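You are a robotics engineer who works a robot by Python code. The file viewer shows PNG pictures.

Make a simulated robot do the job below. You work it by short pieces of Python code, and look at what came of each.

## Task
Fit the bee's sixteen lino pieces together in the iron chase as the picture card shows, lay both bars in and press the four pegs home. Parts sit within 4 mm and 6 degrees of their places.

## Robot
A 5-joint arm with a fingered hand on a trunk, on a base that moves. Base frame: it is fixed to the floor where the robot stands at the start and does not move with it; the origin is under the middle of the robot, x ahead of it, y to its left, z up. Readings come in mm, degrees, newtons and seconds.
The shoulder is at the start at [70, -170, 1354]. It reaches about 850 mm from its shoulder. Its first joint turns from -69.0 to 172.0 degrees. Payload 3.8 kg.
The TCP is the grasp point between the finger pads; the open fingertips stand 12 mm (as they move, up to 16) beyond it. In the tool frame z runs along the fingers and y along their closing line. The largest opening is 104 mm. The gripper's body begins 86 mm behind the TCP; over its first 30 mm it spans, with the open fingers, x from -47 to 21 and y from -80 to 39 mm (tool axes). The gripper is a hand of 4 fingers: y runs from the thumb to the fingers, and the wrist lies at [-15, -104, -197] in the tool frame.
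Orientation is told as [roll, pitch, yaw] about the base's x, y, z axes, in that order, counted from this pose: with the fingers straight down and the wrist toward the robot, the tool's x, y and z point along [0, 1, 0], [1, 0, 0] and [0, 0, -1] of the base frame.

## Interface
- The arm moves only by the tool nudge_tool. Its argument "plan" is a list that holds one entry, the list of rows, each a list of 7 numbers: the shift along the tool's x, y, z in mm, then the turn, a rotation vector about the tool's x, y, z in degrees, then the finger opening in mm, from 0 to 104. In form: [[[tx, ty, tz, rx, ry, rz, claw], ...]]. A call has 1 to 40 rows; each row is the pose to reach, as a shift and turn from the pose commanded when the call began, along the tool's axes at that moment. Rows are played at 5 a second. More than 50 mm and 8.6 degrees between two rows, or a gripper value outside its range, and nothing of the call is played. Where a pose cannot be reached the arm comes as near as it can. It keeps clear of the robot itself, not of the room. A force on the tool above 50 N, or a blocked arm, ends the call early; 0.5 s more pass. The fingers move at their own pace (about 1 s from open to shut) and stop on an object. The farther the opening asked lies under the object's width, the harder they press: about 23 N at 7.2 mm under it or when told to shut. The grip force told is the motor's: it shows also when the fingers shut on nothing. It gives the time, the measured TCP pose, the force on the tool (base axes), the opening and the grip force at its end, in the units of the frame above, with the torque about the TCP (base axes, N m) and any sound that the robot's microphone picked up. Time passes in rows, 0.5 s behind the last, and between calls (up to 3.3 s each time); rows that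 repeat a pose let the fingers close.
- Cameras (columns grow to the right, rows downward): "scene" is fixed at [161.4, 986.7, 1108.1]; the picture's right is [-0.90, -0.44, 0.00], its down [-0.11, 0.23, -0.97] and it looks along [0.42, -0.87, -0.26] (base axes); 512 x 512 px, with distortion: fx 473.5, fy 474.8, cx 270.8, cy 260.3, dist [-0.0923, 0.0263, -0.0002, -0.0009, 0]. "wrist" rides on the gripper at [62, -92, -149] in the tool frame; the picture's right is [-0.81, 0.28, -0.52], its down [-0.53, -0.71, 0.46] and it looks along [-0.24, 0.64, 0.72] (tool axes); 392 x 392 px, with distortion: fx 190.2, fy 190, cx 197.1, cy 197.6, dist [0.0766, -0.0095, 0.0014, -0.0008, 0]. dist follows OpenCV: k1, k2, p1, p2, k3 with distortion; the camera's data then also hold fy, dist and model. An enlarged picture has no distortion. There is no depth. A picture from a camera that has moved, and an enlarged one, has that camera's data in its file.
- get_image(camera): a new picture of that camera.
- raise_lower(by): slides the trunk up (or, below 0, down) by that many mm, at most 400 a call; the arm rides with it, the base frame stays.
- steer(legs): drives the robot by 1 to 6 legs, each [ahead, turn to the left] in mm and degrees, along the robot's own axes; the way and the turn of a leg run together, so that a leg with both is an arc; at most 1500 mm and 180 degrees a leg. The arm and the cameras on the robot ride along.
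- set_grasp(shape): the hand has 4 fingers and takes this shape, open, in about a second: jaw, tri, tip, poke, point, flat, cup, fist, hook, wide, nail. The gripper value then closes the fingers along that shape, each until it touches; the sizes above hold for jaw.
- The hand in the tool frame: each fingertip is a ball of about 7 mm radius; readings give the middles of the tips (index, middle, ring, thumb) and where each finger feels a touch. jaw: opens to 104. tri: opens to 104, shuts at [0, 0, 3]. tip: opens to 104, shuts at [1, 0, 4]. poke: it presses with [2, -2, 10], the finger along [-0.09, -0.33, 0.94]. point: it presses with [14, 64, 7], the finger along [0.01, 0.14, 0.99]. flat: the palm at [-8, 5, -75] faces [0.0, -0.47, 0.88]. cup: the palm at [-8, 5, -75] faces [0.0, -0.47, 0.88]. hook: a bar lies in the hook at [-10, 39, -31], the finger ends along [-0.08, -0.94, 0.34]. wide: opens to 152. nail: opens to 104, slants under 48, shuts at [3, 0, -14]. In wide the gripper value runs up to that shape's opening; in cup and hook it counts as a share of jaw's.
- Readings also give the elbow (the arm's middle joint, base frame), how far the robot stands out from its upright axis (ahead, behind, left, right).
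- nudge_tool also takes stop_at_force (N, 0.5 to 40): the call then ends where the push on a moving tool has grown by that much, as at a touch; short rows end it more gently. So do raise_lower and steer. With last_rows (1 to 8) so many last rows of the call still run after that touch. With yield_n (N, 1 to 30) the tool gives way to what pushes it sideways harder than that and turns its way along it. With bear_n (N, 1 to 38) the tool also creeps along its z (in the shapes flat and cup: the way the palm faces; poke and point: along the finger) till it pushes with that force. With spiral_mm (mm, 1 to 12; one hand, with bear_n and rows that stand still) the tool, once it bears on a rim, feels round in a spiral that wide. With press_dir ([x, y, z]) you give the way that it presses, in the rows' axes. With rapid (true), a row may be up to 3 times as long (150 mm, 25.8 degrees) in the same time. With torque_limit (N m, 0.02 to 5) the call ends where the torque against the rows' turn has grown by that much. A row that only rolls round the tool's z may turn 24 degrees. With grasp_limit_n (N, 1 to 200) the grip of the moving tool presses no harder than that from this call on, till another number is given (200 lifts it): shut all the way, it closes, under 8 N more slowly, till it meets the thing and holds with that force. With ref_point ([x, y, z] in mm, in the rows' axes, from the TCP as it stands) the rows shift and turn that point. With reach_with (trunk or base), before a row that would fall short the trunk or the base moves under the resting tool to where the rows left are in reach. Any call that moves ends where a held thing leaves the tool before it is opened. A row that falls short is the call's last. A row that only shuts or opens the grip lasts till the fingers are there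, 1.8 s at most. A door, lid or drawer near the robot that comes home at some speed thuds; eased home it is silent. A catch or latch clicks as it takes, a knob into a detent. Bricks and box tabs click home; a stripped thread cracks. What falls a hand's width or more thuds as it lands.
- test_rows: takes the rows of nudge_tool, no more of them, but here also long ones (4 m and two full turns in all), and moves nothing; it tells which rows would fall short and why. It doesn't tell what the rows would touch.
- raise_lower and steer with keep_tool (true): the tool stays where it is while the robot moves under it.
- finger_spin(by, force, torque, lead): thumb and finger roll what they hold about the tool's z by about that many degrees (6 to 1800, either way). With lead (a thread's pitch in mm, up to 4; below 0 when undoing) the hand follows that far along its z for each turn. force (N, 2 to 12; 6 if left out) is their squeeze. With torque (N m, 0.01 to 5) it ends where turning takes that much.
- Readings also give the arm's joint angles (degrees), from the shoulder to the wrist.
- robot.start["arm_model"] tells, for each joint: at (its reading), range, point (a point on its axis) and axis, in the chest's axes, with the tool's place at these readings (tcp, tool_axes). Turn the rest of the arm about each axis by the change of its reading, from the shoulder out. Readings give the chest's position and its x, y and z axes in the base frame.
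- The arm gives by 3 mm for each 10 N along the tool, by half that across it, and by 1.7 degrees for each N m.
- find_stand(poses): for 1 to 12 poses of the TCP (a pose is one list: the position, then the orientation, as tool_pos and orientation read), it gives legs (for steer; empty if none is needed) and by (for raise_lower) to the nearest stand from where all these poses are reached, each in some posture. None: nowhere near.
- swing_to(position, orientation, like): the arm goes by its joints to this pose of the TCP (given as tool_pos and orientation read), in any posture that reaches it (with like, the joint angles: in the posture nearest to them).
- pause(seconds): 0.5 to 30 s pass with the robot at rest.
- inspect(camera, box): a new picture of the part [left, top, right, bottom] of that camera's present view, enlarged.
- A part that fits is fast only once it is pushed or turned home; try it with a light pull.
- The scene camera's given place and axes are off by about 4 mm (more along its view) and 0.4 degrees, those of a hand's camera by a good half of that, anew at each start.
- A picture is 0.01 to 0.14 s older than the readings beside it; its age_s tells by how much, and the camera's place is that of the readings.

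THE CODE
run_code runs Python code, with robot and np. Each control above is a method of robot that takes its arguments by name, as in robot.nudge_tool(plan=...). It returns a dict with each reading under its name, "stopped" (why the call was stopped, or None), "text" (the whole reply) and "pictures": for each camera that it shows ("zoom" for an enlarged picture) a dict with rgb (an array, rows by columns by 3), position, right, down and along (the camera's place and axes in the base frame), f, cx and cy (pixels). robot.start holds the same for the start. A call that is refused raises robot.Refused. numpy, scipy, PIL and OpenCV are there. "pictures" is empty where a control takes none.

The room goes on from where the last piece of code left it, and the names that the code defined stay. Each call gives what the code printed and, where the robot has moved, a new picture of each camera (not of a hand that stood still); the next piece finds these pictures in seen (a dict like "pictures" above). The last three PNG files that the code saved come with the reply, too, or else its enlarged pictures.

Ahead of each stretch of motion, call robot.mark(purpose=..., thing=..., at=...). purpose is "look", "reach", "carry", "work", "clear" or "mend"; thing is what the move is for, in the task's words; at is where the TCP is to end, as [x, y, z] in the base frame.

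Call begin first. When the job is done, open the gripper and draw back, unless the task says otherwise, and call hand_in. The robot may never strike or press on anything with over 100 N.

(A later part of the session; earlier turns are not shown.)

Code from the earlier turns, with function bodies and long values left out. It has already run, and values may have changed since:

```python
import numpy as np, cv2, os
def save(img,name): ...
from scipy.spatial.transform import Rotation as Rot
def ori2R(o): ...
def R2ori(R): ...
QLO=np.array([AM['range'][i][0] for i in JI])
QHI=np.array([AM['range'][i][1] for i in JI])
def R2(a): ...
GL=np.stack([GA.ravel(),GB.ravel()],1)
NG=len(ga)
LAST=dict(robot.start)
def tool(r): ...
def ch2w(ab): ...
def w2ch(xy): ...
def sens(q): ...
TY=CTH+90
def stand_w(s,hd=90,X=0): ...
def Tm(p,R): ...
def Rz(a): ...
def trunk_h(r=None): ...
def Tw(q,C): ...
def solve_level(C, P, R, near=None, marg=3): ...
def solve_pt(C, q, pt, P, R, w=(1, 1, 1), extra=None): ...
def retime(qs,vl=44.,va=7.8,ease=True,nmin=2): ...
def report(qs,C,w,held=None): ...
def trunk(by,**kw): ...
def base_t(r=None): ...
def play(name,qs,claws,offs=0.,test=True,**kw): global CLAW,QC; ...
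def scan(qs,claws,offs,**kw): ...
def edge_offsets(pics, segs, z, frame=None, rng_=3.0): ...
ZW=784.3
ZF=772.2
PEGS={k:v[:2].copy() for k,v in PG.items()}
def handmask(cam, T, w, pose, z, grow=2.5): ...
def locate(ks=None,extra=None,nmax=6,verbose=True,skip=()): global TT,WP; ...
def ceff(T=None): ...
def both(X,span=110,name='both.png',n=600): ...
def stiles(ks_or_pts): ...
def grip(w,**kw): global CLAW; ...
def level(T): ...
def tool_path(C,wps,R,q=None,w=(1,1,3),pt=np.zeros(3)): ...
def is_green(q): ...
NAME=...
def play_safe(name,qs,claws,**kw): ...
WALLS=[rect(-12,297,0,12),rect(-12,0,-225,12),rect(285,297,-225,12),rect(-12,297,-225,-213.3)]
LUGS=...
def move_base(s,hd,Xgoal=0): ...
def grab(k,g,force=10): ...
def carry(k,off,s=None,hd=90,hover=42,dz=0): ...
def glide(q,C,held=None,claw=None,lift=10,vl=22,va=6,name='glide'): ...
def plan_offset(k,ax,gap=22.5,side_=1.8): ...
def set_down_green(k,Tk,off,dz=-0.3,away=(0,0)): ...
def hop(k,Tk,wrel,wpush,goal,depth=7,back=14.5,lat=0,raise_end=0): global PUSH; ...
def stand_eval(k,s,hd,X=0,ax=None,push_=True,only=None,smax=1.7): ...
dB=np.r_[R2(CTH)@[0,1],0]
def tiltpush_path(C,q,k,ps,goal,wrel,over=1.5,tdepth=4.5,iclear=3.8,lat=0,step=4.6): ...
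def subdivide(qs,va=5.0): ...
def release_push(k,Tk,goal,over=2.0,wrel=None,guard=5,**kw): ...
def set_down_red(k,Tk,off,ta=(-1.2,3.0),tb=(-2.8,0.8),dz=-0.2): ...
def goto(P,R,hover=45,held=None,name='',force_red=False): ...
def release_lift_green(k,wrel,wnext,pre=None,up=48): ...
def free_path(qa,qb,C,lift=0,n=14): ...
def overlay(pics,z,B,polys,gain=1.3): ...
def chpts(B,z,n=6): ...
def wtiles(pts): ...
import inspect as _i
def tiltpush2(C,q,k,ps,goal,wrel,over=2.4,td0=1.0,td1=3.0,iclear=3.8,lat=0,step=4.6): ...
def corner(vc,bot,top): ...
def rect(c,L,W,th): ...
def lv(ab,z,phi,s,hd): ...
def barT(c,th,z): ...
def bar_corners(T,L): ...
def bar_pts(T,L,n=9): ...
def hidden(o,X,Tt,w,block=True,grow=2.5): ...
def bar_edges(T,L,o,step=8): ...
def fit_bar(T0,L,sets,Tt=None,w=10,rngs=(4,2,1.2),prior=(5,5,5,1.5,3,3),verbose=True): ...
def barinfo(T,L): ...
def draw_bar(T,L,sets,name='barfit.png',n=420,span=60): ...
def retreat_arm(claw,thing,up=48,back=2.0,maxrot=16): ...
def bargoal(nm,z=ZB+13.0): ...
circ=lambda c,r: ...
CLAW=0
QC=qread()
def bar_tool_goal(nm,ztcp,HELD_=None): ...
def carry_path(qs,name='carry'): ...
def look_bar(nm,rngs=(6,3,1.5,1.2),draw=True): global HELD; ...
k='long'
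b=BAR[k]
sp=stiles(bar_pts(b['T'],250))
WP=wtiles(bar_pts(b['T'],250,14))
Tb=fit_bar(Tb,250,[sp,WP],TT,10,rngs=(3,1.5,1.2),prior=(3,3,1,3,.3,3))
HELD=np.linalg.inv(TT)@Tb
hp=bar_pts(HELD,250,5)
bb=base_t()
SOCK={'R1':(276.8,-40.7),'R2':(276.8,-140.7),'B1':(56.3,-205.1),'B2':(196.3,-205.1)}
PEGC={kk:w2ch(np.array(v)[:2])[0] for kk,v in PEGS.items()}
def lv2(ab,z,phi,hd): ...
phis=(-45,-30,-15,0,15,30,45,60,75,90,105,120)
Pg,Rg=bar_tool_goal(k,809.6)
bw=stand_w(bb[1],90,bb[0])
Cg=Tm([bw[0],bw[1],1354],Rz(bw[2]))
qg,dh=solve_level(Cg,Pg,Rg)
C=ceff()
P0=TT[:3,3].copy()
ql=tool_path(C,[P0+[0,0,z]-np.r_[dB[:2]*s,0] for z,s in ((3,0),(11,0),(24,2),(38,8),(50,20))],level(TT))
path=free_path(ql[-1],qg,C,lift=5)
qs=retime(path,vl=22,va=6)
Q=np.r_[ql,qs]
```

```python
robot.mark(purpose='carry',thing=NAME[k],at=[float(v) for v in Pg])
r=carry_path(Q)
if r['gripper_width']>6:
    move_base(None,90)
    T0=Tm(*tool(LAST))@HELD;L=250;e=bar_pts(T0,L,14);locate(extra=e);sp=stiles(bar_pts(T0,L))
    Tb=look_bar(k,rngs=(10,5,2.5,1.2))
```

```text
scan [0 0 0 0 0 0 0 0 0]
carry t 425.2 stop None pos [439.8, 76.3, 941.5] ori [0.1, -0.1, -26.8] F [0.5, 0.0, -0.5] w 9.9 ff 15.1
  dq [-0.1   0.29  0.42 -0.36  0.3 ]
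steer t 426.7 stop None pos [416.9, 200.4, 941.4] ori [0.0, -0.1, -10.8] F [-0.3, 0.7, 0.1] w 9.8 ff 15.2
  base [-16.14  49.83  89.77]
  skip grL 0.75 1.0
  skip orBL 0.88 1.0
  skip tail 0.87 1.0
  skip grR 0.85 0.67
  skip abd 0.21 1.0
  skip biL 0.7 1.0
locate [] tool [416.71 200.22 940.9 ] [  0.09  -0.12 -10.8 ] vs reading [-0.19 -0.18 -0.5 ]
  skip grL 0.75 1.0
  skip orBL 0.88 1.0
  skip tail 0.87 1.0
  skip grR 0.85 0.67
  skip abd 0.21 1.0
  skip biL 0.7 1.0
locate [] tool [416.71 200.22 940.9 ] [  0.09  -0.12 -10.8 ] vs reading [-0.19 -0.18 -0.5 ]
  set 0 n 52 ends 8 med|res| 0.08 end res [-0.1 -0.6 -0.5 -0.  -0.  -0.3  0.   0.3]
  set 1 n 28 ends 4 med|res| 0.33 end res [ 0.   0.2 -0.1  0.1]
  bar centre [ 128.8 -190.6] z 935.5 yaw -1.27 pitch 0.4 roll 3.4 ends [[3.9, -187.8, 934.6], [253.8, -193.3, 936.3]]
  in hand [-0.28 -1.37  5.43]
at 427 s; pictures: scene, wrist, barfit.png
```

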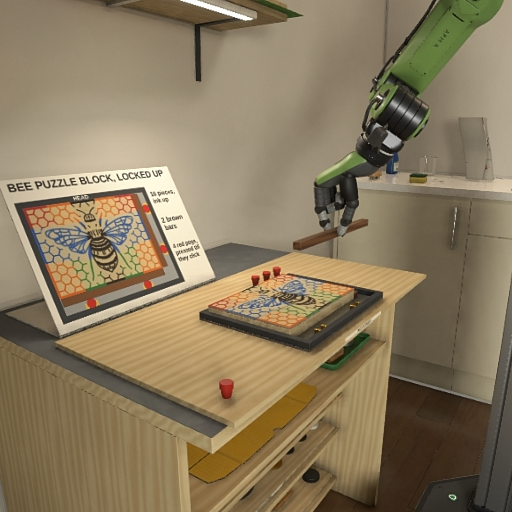

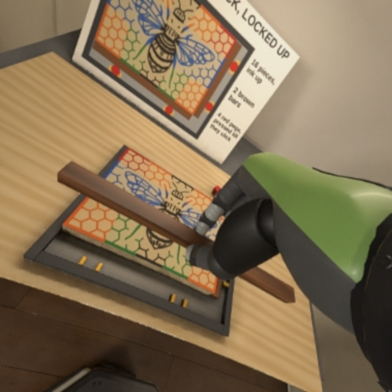

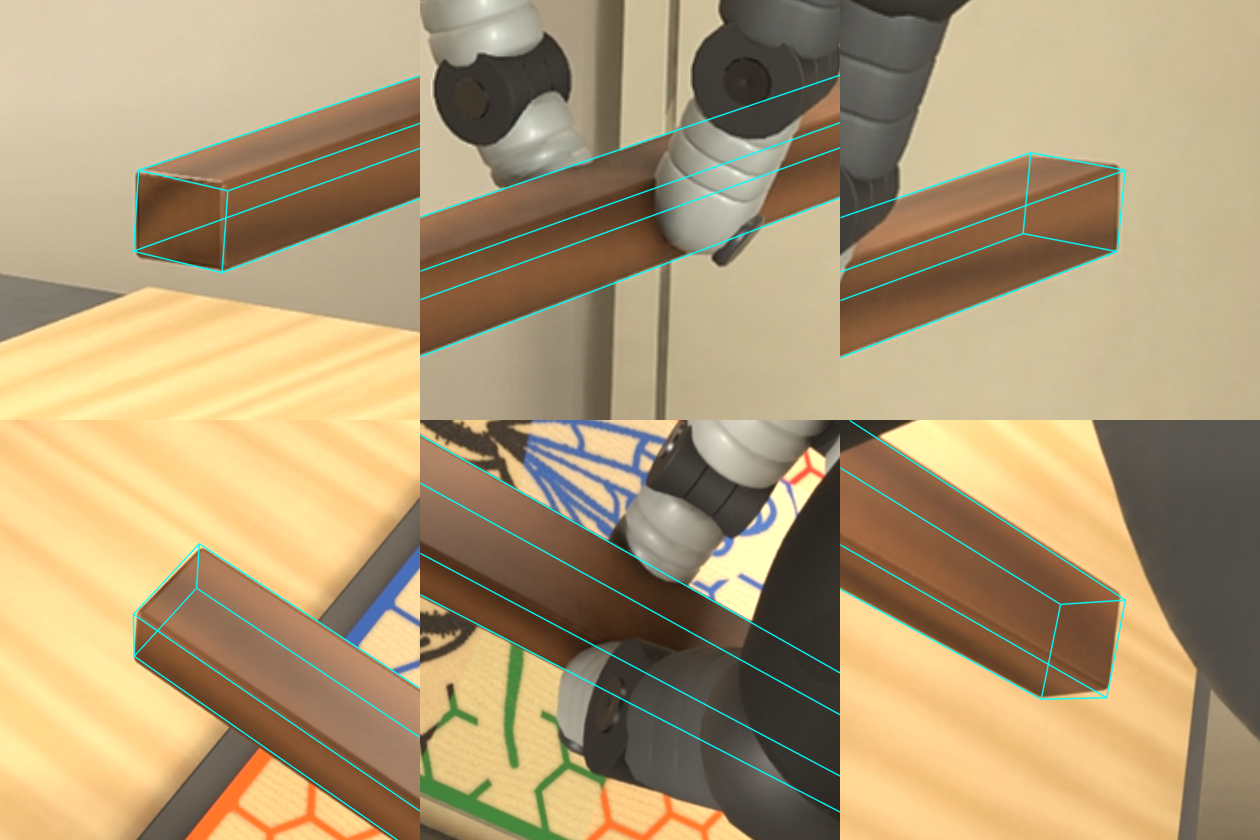

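```python
trunk(826-TT[2,3])
```

```text
trunk -114.9 t 428.6 stop None pos [417.5, 199.4, 827.5] ori [0.0, -0.2, -10.9] F [-0.3, 0.2, -0.4] w 9.8 ff 14.9
at 429 s; pictures: scene, wrist
```

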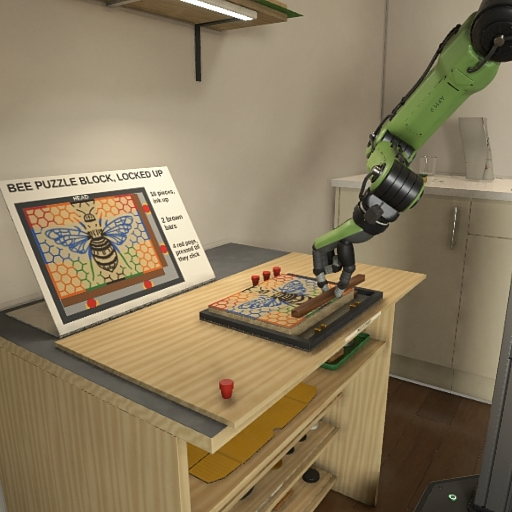

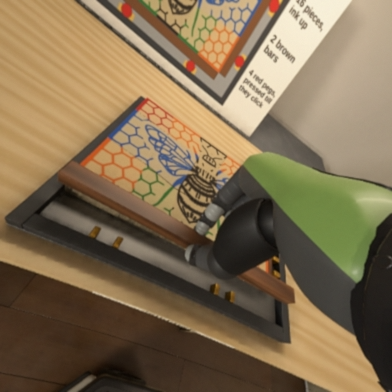

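```python
_handmask0=handmask;HELDCAP=[]
def handmask(cam,T,w,pose,z,grow=2.5):
    m=_handmask0(cam,T,w,pose,z,grow)
    if not HELDCAP: return m
    wp=GL@R2(pose[2]).T+pose[:2];X=np.c_[wp,np.full(len(wp),z)];o=np.array(cam['position']);d=X-o;L=np.linalg.norm(d,axis=1);d/=L[:,None];ok=np.ones(len(X),bool)
    for p,r in HELDCAP:
        c=T[:3,:3]@p+T[:3,3]-o;s=np.minimum(d@c,L);ok&=np.linalg.norm(c-d*s[:,None],axis=1)>r
    return m&(ok.reshape(NG,NG)*255).astype(np.uint8)
HELDCAP=[(HELD[:3,3]+HELD[:3,0]*s,12) for s in np.arange(-125,126,6)]
HELD[:3,:3]=HELD[:3,:3]@Rot.from_euler('x',-4,degrees=True).as_matrix()
Tb=look_bar(k,rngs=(4,2,1.2))
B=(-15,300,-228,-165,4);save(overlay(wtiles(chpts(B,785,12)),ZW,B,LUGS+WALLS),'top.png')
```

```text
locate [('grL', 0.1), ('orBL', 0.1), ('tail', 0.1), ('abd', 0.2), ('biL', 0.3)] tool [416.72 200.42 827.08] [ -0.    -0.11 -10.91] vs reading [-0.78  1.02 -0.42]
  set 0 n 50 ends 8 med|res| 0.2 end res [-0.  -0.3 -0.3  0.   0.2 -0.   0.   0.3]
  set 1 n 30 ends 4 med|res| 0.19 end res [-0.  -0.1  0.4  0.5]
  bar centre [ 128.3 -190.7] z 821.5 yaw -1.50 pitch 0.3 roll 2.3 ends [[3.3, -187.4, 820.8], [253.3, -194.0, 822.3]]
  in hand [ 0.06 -1.5   5.56]
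at 429 s; pictures: barfit.png, top.png
```

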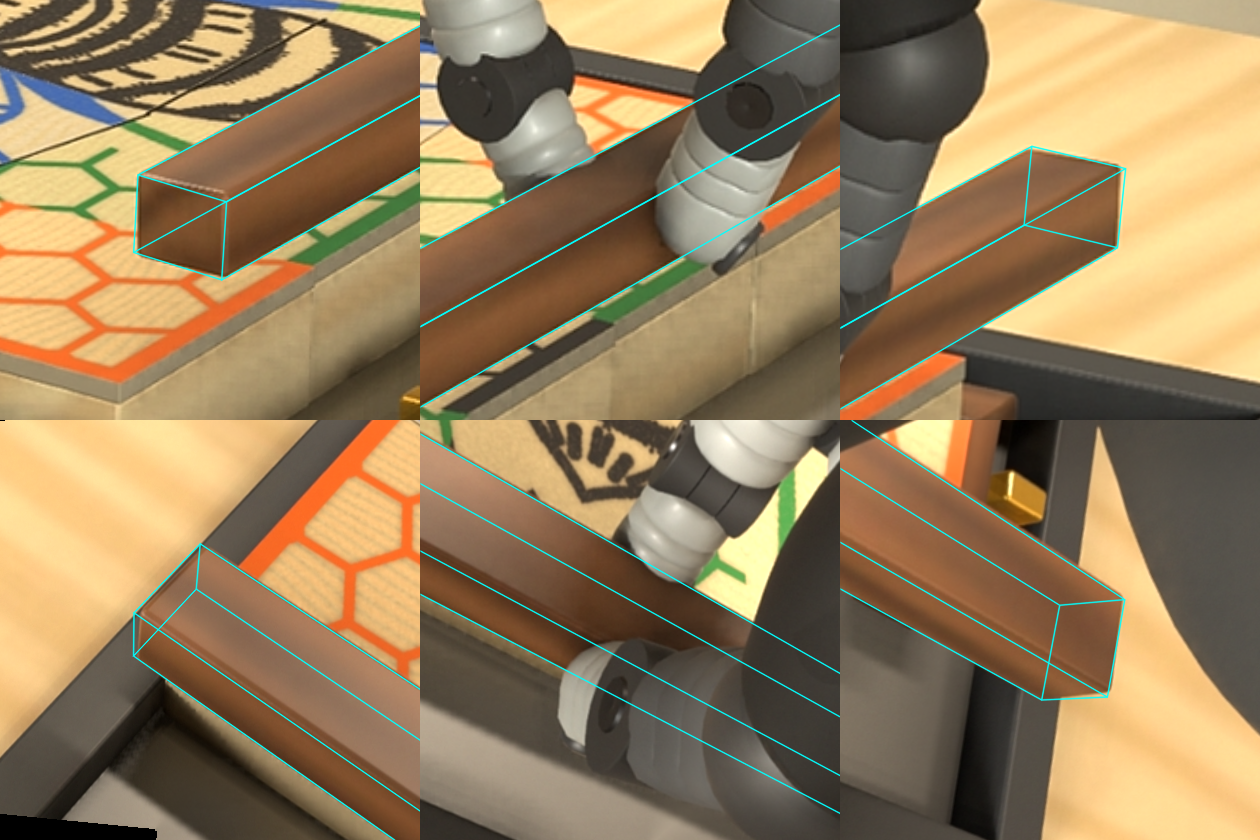

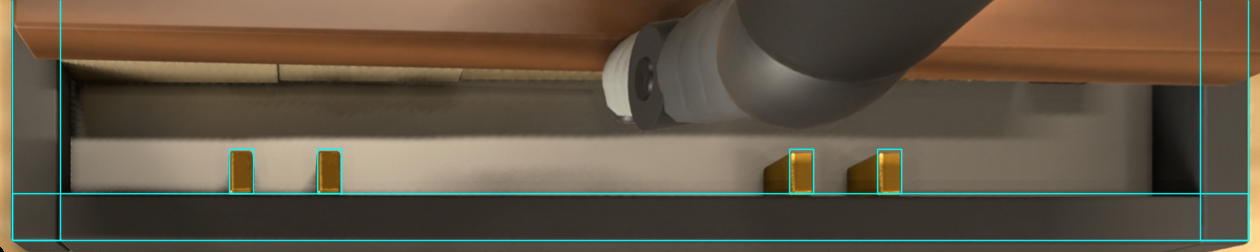

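```python
Pg,Rg=bar_tool_goal(k,809.8);C=ceff();pt=HELD[:3,3].copy();X0=Tb[:3,3];X1=Pg+Rg@pt
q=QC;qs=[];R0=TT[:3,:3];rv=Rot.from_matrix(R0.T@Rg).as_rotvec()
for s,sz in ((.4,.2),(.8,.5),(1,.78),(1,.94),(1,1)):
    X=np.r_[X0[:2]+(X1-X0)[:2]*s,X0[2]+(X1-X0)[2]*sz];q=solve_pt(C,q,pt,X,R0@Rot.from_rotvec(rv*s).as_matrix(),(0.3,3,6));qs.append(q)
qs=np.array(qs);T=Tw(qs[-1],C);print(R2ori(T[:3,:3]),barinfo(T@HELD,250),'nail z',(T[:3,:3]@[1,13,12.5]+T[:3,3])[2],(qs-QC).round(1))
```

```text
[0.3  1.56 1.51] centre [ 127.2 -191. ] z 804.2 yaw 0.01 pitch 0.3 roll 0.7 ends [[2.2, -191.0, 803.5], [252.2, -191.0, 804.9]] nail z 796.9257327051203 [[-0.2 -0.1 -0.6  1.1 -0.5]
 [-0.3 -0.4 -1.4  2.6 -1. ]
 [-0.3 -0.8 -2.3  3.8 -1.4]
 [-0.2 -1.  -2.8  4.4 -1.6]
 [-0.2 -1.1 -3.   4.6 -1.7]]
at 429 s; pictures: none, as the robot has not moved
```

```python
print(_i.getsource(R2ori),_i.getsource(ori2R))
R0=np.array([[0,1,0],[1,0,0],[0,0,-1.]])
import types,dis
def gl(code):
    s={i.argval for i in dis.get_instructions(code) if i.opname=='LOAD_GLOBAL'}
    for c in code.co_consts:
        if isinstance(c,types.CodeType): s|=gl(c)
    return s
mine=set('a b b_ e B L T T0 T1 T2 T3 P0 S_ L_ Q sp pt X0 X1 X rv cs hp path rect corner hidden lv circ p4 v4 bb bw Cg tp p Rb cam o o2 q h s sz qs ql ang nm kk n r gap hd row only v bx segs i j t0 t1 wp_ Tw_ Tb Pg Rg dh qg a_ phis ab allp R0 C'.split())
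for n_,f_ in list(globals().items()):
    if isinstance(f_,types.FunctionType) and f_.__globals__ is globals():
        c=gl(f_.__code__)&mine
        if c: print(n_,c)
print(R2ori(TT[:3,:3]),R2ori(Rg))
```

```text
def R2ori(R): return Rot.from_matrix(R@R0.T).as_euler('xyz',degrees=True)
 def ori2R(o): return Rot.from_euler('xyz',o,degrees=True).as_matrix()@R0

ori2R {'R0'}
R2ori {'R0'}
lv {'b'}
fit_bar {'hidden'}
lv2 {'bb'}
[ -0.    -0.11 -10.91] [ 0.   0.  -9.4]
at 429 s; pictures: none, as the robot has not moved
```

```python
Pg,Rg=bar_tool_goal(k,810.3);X1=Pg+Rg@pt;q=QC;qs=[];Ra=TT[:3,:3];rv=Rot.from_matrix(Ra.T@Rg).as_rotvec()
for s,sz in ((.4,.2),(.8,.5),(1,.78),(1,.94),(1,1)):
    X=np.r_[X0[:2]+(X1-X0)[:2]*s,X0[2]+(X1-X0)[2]*sz];q=solve_pt(C,q,pt,X,Ra@Rot.from_rotvec(rv*s).as_matrix(),(0.3,3,6));qs.append(q)
r=play_safe('down',np.array(qs),CLAW,stop_at_force=4);Tb=look_bar(k,rngs=(3,1.5,1.2));print(LAST.get('touch'))
```

```text
down t 430.4 stop None pos [415.9, 203.4, 810.5] ori [0.1, 1.5, -9.6] F [0.0, -0.4, -0.4] w 9.8 ff 14.7
  dq [ 0.28 -0.31 -0.02 -0.29 -0.17]
locate [('grL', 0.3), ('orBL', 0.5), ('tail', 0.2), ('abd', 0.3), ('biL', 0.4)] tool [415.93 202.14 810.16] [-0.03  1.53 -9.64] vs reading [ 0.03 -1.26 -0.34]
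  set 0 n 51 ends 8 med|res| 0.24 end res [ 0.  -0.3 -0.3  0.   0.1 -0.1  0.   0.2]
  set 1 n 30 ends 3 med|res| 0.27 end res [-0.1  0.1  0.3]
  bar centre [ 127.  -191.8] z 804.5 yaw -0.30 pitch 0.3 roll 0.8 ends [[2.0, -191.2, 803.7], [252.0, -192.5, 805.2]]
  in hand [-0.23 -1.43  5.71]
[[0.7, 8.0, 3.8], None, None, [1.1, -9.3, 2.6]]
at 430 s; pictures: scene, wrist, barfit.png
```

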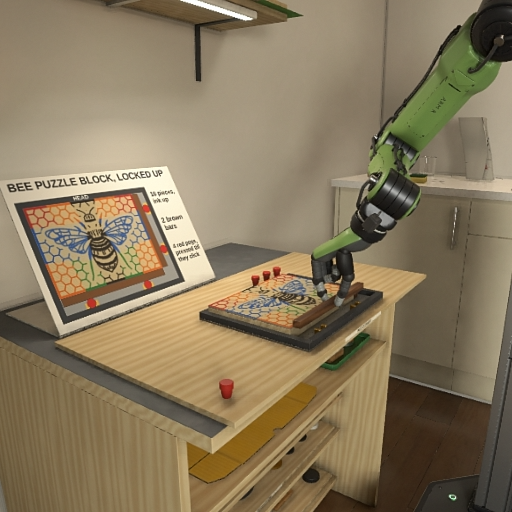

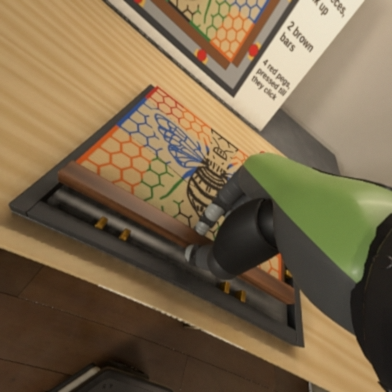

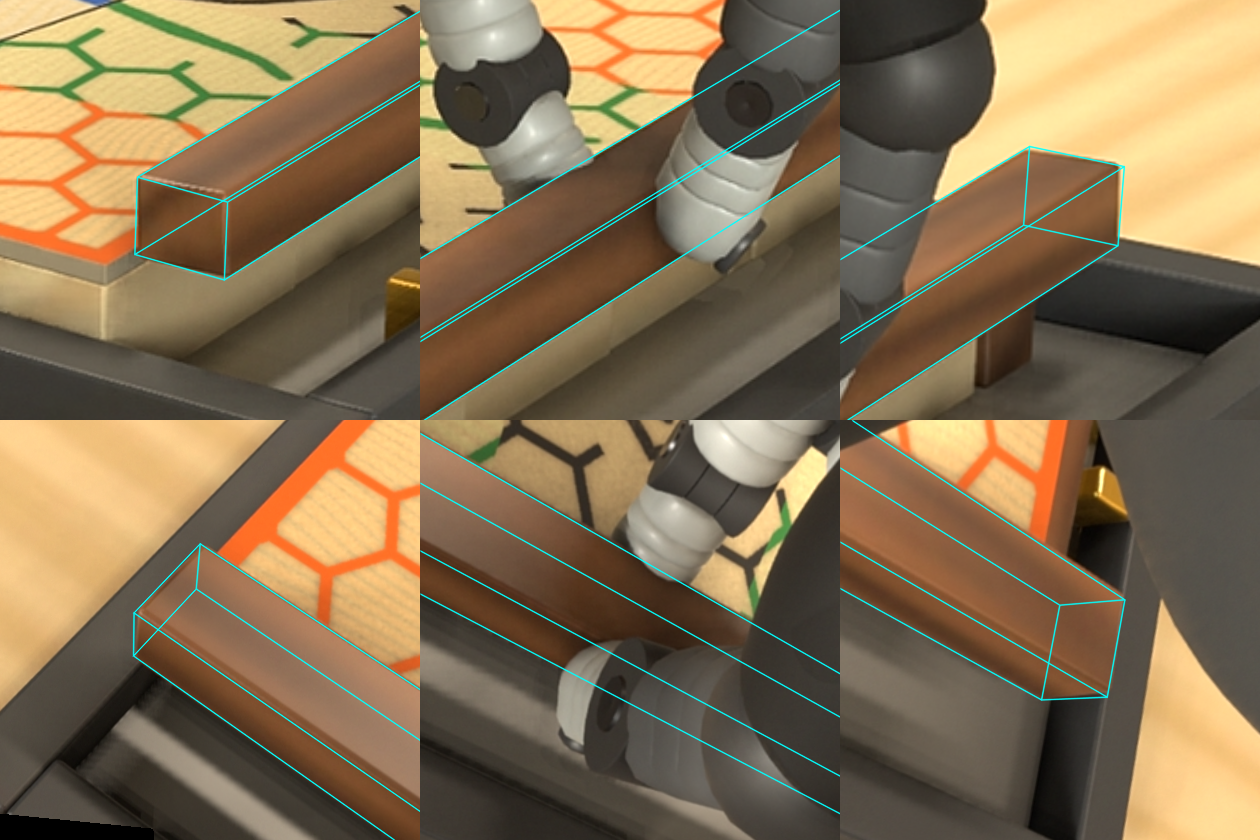

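```python
r=grip(24);HELDCAP=[]
T0=barT([127,-191.5],-0.3,ZF+7.6);e=bar_pts(T0,250,14);locate(extra=e);sp=stiles(bar_pts(T0,250))
Tb=fit_bar(T0,250,[sp,WP],TT,24,rngs=(4,2,1.2),prior=(3,3,1.5,.1,.3,1));draw_bar(Tb,250,[sp,WP])
B=(-15,300,-228,-165,4);save(overlay(wtiles(chpts(B,785,12)),ZF+13.6,B,LUGS+WALLS+[rect([126.4,-188.9],250,15,0)]),'top.png')
```

```text
grip t 431.9 stop None pos [415.8, 203.3, 810.6] ori [0.0, 1.5, -9.6] F [0.7, 0.3, 0.1] w 26.7 ff 0.1
  tips [0.4, 20.5, 3.7] [-0.2, -19.4, 2.1] touch None
locate [('grL', 0.4), ('orBL', 0.6), ('tail', 0.5), ('abd', 0.2), ('biL', 0.3)] tool [415.9  202.1  810.24] [-0.03  1.52 -9.64] vs reading [ 0.1  -1.2  -0.36]
  set 0 n 22 ends 4 med|res| 0.04 end res [-0.  0.  0.  0.]
  set 1 n 11 ends 0 med|res| 0.32 end res []
  bar centre [ 117.  -191.7] z 778.6 yaw -2.64 pitch 2.3 roll 0.0 ends [[-7.8, -186.0, 773.5], [241.8, -197.5, 783.8]]
at 432 s; pictures: scene, wrist, barfit.png, top.png
```

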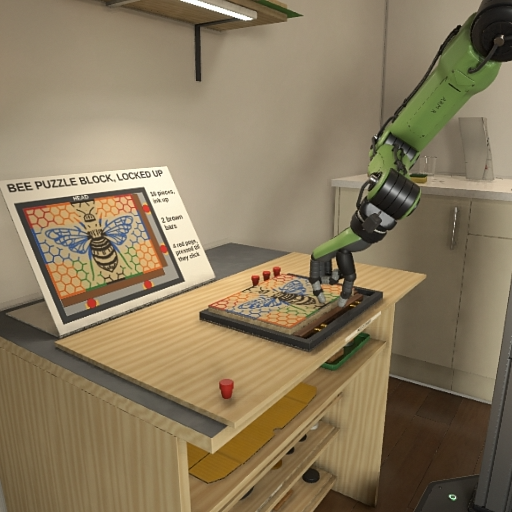

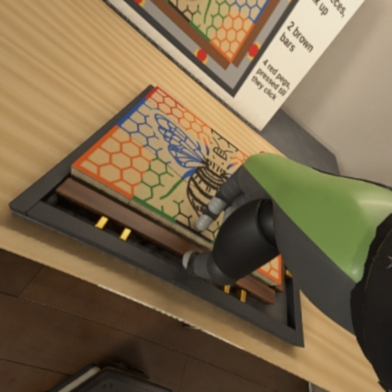

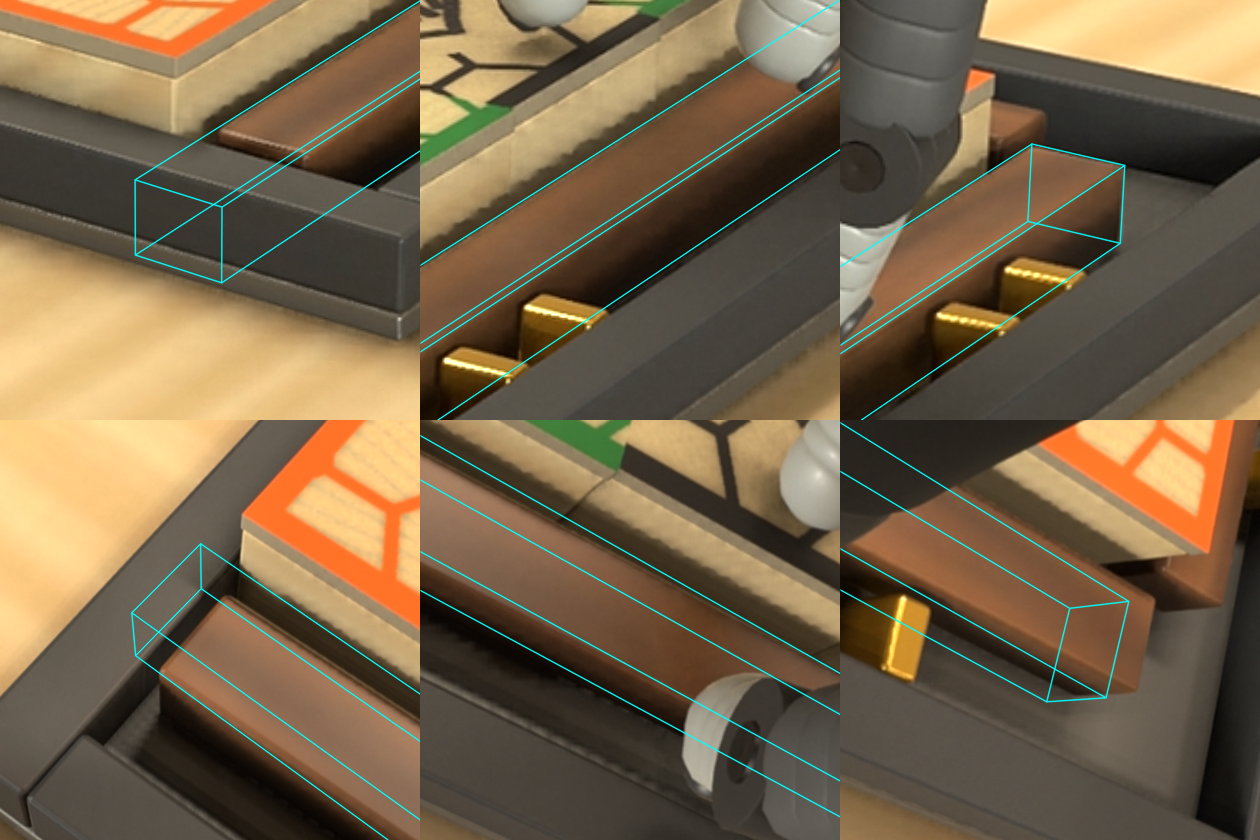

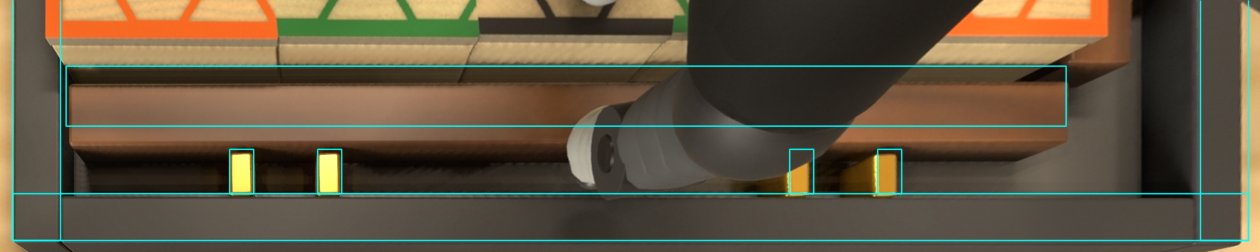

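```python
def bar_edge_b(pics,z,a0,a1,b0,rg=3):
    return b0+edge_offsets(pics,[((a0,b0),(a1,b0))],z,rng_=rg)[0,0]
wv=wtiles(chpts((-5,255,-210,-178),785,12))
print([round(bar_edge_b(wv,ZF+13.6,a0,a0+25,-186.2,2),1) for a0 in (5,35,65,95,222)])
C=ceff();tip=np.array([0.3,20.5,3.9]);t0=TT[:3,:3]@tip+TT[:3,3];print(w2ch(t0[:2]),t0[2])
a0=w2ch(t0[:2])[0,0];Rl=level(TT)
wps=[(a0,-175,t0[2]+1),(a0,-186,t0[2]+1.5),(a0,-199,t0[2]),(a0,-206.5,t0[2]-4),(a0,-208,t0[2]-9),(a0,-208,794.5),(a0,-208,793.2)]
qs=tool_path(C,[np.r_[ch2w([w_[:2]])[0],w_[2]] for w_ in wps],Rl,pt=tip,w=(1,1,1))
for q_ in qs:
    T=Tw(q_,C);th=T[:3,:3]@[0,-20,2.6]+T[:3,3];print(q_.round(1),R2ori(T[:3,:3]).round(1),w2ch(th[:2])[0].round(1),th[2].round(1))
print(QLO,QHI,scan(qs,CLAW,np.arange(-3,3.1,.75)))
```

```text
[np.float64(-186.7), np.float64(-186.8), np.float64(-186.4), np.float64(-186.4), np.float64(-186.2)]
[[ 126.9  -169.88]] 805.800021255801
[-37.1  41.1 127.9 -98.8 113.9] [-0.3  2.  -9.8] [ 126.4 -215.4] 809.5
[ -36.5   39.5  128.9 -100.   112.7] [-0.5  3.2 -9.9] [ 126.4 -226.4] 810.8
[ -35.8   37.5  129.7 -100.9  111.3] [ -0.7   4.8 -10. ] [ 126.3 -239.2] 810.5
[ -35.4   36.1  129.5 -100.8  110.4] [ -0.8   5.9 -10. ] [ 126.3 -246.6] 807.3
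[ -35.2   35.5  128.7 -100.   110. ] [ -0.9   6.4 -10.1] [ 126.2 -248.1] 802.6
[-35.2  35.3 128.3 -99.6 109.9] [ -0.9   6.6 -10.1] [ 126.2 -248.1] 800.4
[-35.2  35.2 128.  -99.4 109.8] [ -0.9   6.7 -10.1] [ 126.2 -248.1] 799.2
[ -66.  -23.    2. -115. -172.] [170. 147. 144. 115. 172.] [0, 0, 0, 0, 0, 0, 0, 0, 0]
at 432 s; pictures: scene, wrist, 2977_zoom.png, 2978_zoom.png, 2979_zoom.png
```

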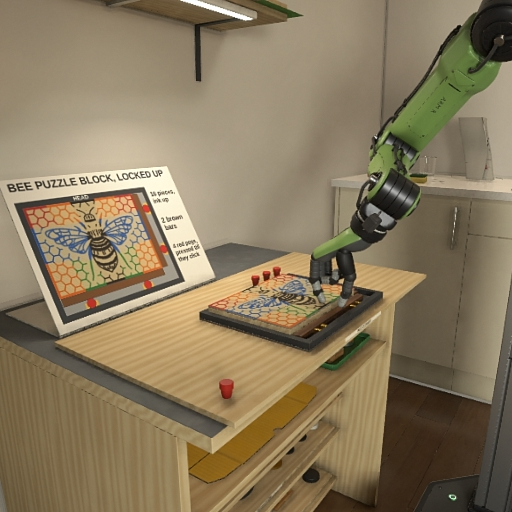

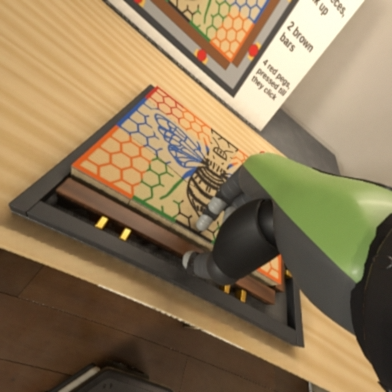

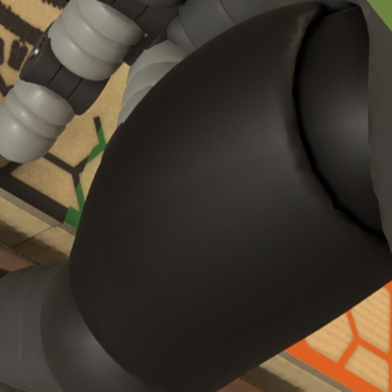

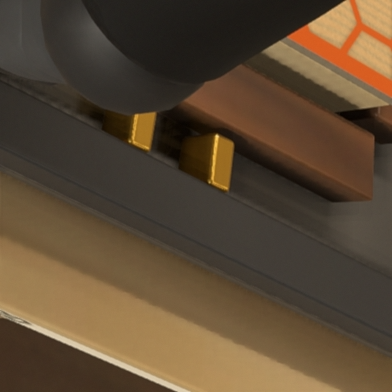

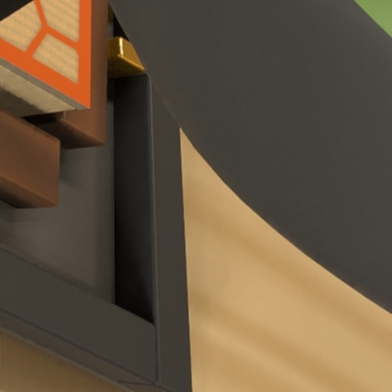

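```python
wps=[(a0,-175,t0[2]+1),(a0,-186,t0[2]+1.5),(a0,-199,t0[2]),(a0,-206.8,t0[2]-4),(a0,-208.3,t0[2]-8.5),(a0,-208.3,793.6),(a0,-208.3,791.5)]
qs=tool_path(C,[np.r_[ch2w([w_[:2]])[0],w_[2]] for w_ in wps],Rl,pt=tip,w=(1,1,1))
robot.mark(purpose='work',thing=NAME[k],at=[float(v) for v in Tw(qs[-1],C)[:3,3]+np.r_[dB[:2]*6.5,0]])
r=play('hop',qs,CLAW);print(r.get('touch'))
locate(extra=chpts((-5,255,-210,-178),785,12));t1=TT[:3,:3]@tip+TT[:3,3];print(w2ch(t1[:2]),t1[2])
print([round(bar_edge_b(WP,ZF+13.6,a_,a_+25,-186.2,2),1) for a_ in (5,35,65,222)])
_=both(t1+[0,0,-3],70)
```

```text
hop t 433.6 stop None pos [380.7, 208.3, 798.7] ori [-0.7, 6.7, -9.6] F [-0.5, 0.8, 0.0] w 26.8 ff 0.1
  dq [-0.28  0.19 -0.04  0.48  0.01]
None
locate [('grL', 0.3), ('orBL', 0.2), ('tail', 0.1), ('abd', 0.3), ('biL', 0.4)] tool [378.98 207.87 797.66] [-0.73  6.77 -9.73] vs reading [-1.72 -0.43 -1.04]
[[ 126.87 -207.73]] 791.366723455242
[np.float64(-185.8), np.float64(-186.8), np.float64(-186.4), np.float64(-185.5)]
at 434 s; pictures: scene, wrist, both.png
```

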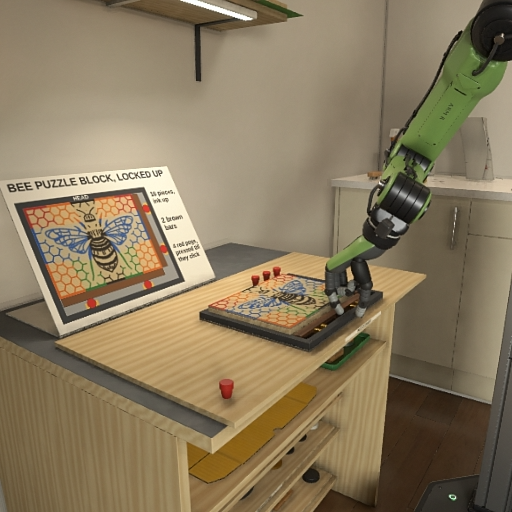

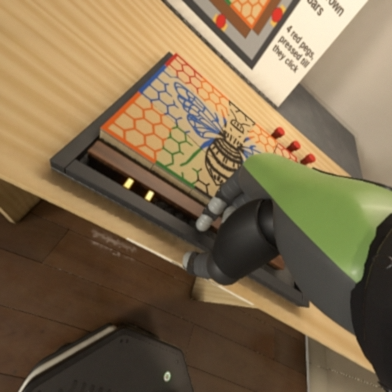

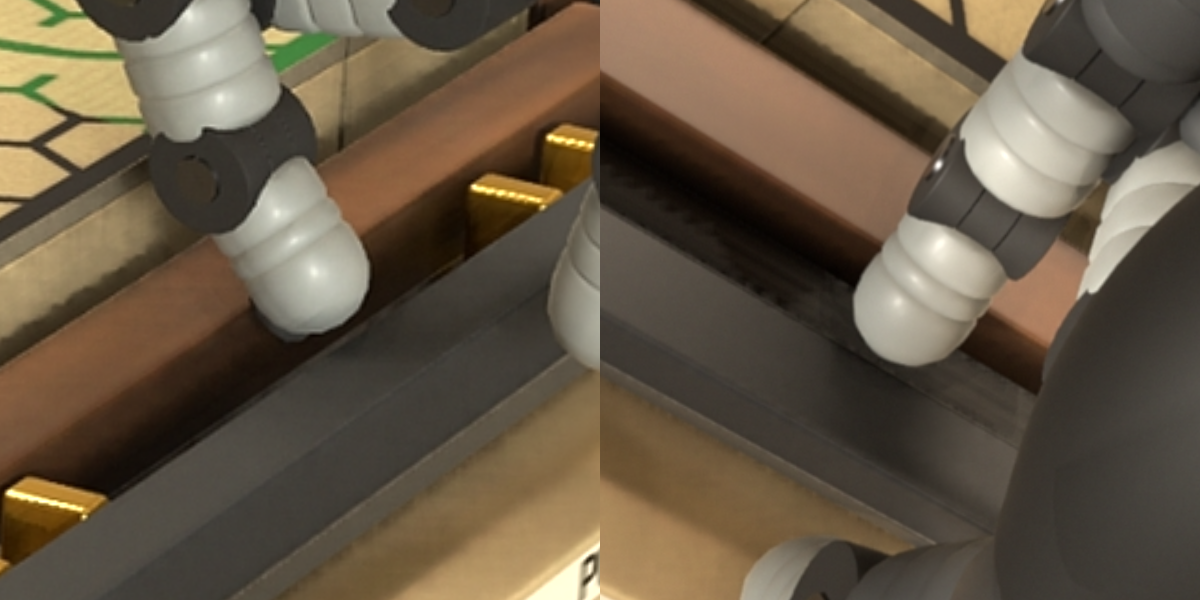

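```python
C=ceff();qs=tool_path(C,[t1+np.r_[dB[:2]*s,0] for s in (1.5,3.8,5.3,5.9)],level(TT),pt=tip,w=(1,1,1))
r=play('push',qs,CLAW,stop_at_force=4);print(r.get('touch'))
locate(extra=chpts((-5,255,-210,-178),785,12));t2=TT[:3,:3]@tip+TT[:3,3];print(w2ch(t2[:2]),t2[2])
B=(-15,300,-228,-165,4);save(overlay(wtiles(chpts(B,785,12)),ZF+13.6,B,LUGS+WALLS+[rect([126.4,-188.9],250,15,0)]),'top.png')
```

```text
push t 434.9 stop None pos [385.1, 207.6, 796.5] ori [-1.1, 6.1, -10.2] F [-1.4, 0.8, 1.5] w 25.9 ff 0.0
  dq [ 0.19 -0.12 -0.02 -0.23 -0.23]
[[3.6, 24.1, 8.6], None, None, None]
  skip grR 0.15 0.53
locate [('grL', 0.3), ('orBL', 0.3), ('tail', 0.1), ('abd', 0.3), ('biL', 0.4)] tool [384.26 207.27 796.99] [ -1.05   6.09 -10.25] vs reading [-0.84 -0.33  0.49]
[[ 126.87 -202.36]] 790.9280894032755
at 435 s; pictures: scene, wrist, top.png
```

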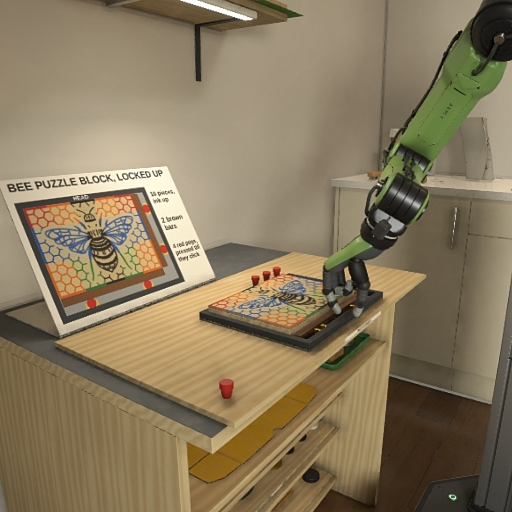

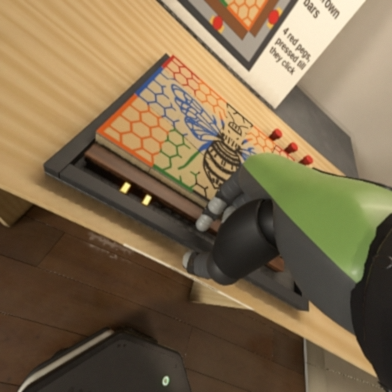

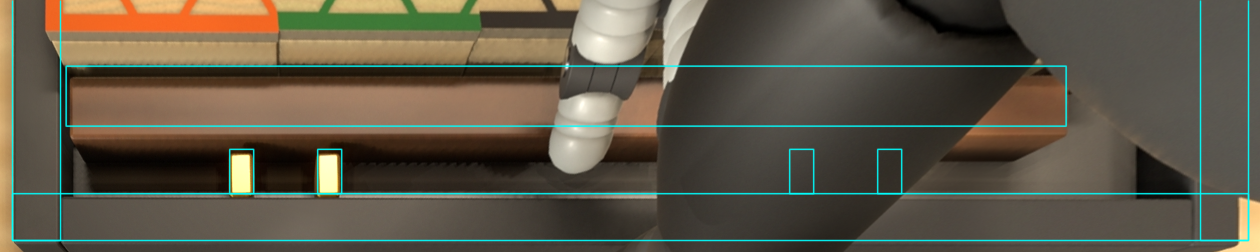

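```python
Tg_=barT([126.8,-191.5],0.1,ZF+7.6);sp=stiles(bar_pts(Tg_,250));wv=wtiles(bar_pts(Tg_,250,14))
draw_bar(Tg_,250,[sp,wv],span=45)
_=both(t2+[0,0,-3],60)
print(robot.pause.__doc__ if hasattr(robot.pause,'__doc__') else '');print(LAST['fingertips'][0],LAST['wrist_force'],LAST['torque'])
```

```text
None
[-0.1, 19.3, 4.7] [-1.4, 0.8, 1.5] [0.01, -0.05, 0.0]
at 435 s; pictures: barfit.png, both.png
```

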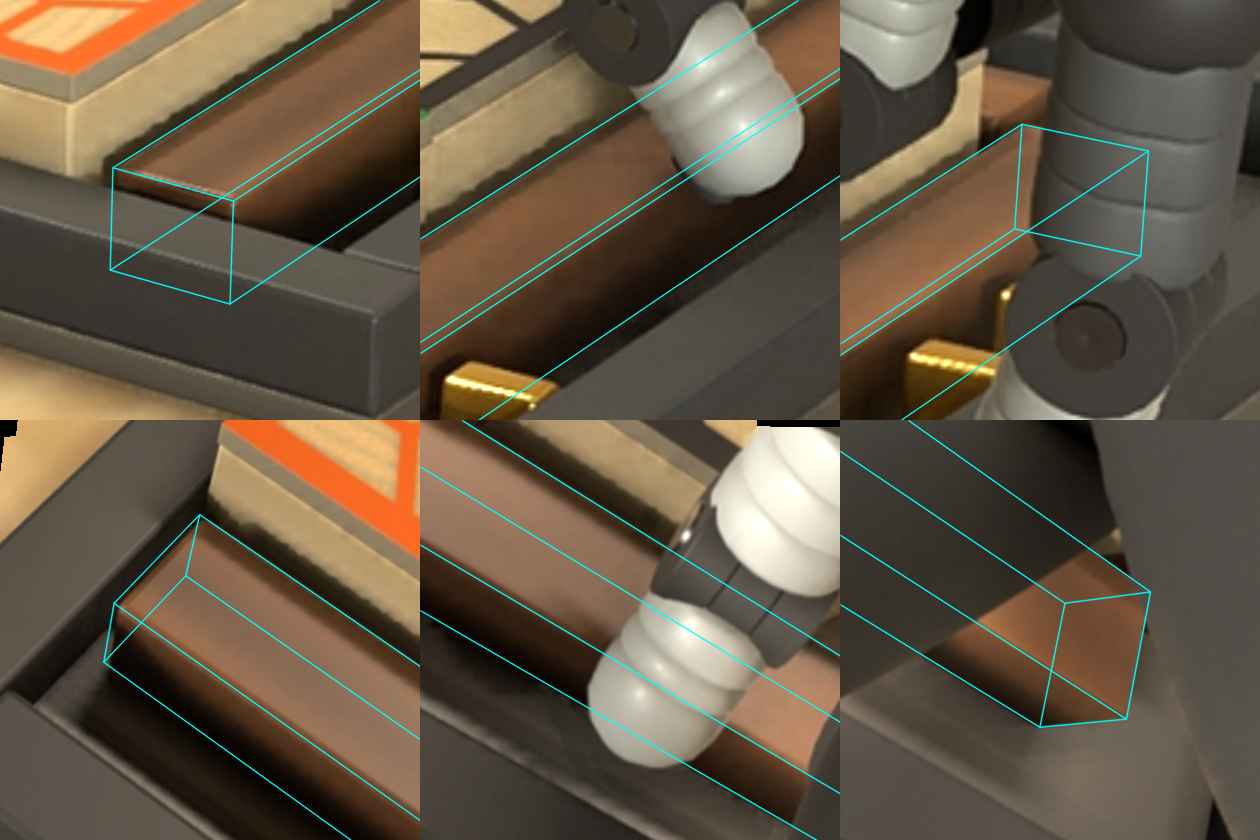

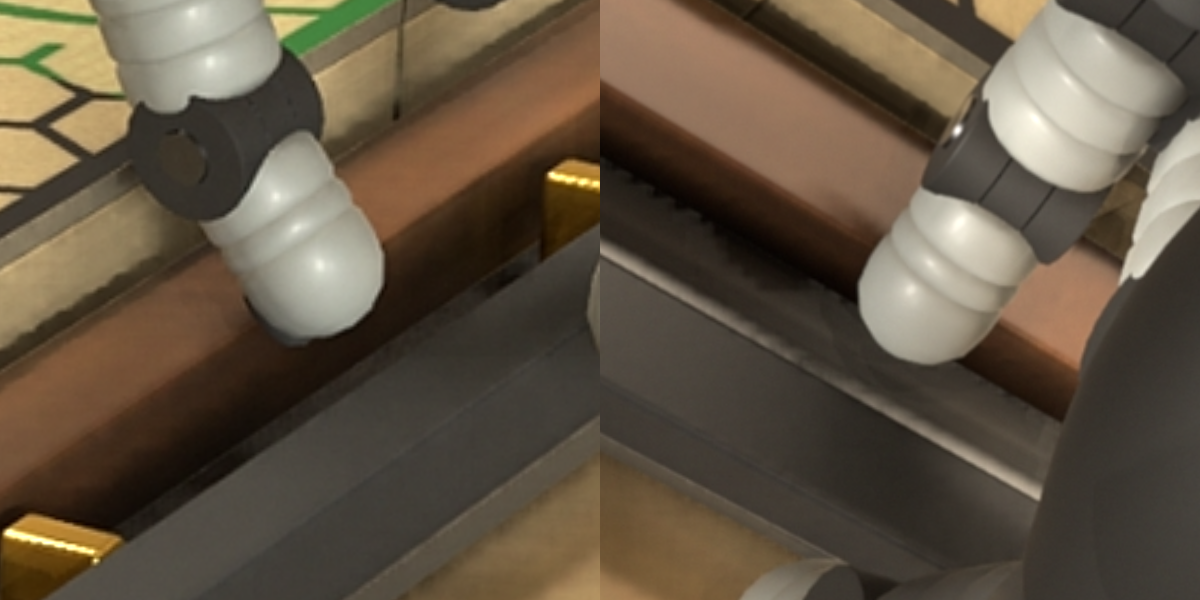

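```python
C=ceff();qs=tool_path(C,[t2+np.r_[dB[:2]*s,0.15*s] for s in (1.2,2.7,3.4)],level(TT),pt=tip,w=(1,1,1))
r=play('push',qs,CLAW,stop_at_force=4);print(r.get('touch'),r['fingertips'][0])
locate(extra=chpts((-5,255,-210,-178),785,12));t3=TT[:3,:3]@tip+TT[:3,3];print(w2ch(t3[:2]),t3[2])
B=(-15,300,-228,-165,4);save(overlay(wtiles(chpts(B,785,12)),ZF+13.6,B,LUGS+WALLS+[rect([126.4,-188.9],250,15,0)]),'top.png')
Tg_=barT([126.8,-189.5],0.1,ZF+7.6);sp=stiles(bar_pts(Tg_,250));draw_bar(Tg_,250,[sp,WP],span=45)
```

```text
push t 435.9 stop None pos [387.2, 207.3, 797.7] ori [-1.1, 5.8, -10.7] F [0.5, -0.5, 0.5] w 26.7 ff 0.0
  dq [ 0.3  -0.26 -0.11 -0.18 -0.25]
None [0.8, 19.9, 3.0]
  skip grR 0.19 0.49
locate [('grL', 0.3), ('orBL', 0.5), ('tail', 0.2), ('abd', 0.2), ('biL', 0.3)] tool [387.1  207.19 796.72] [ -1.06   5.72 -10.73] vs reading [-0.1  -0.11 -0.98]
[[ 126.69 -199.5 ]] 790.7934562367575
at 436 s; pictures: scene, wrist, top.png, barfit.png
```

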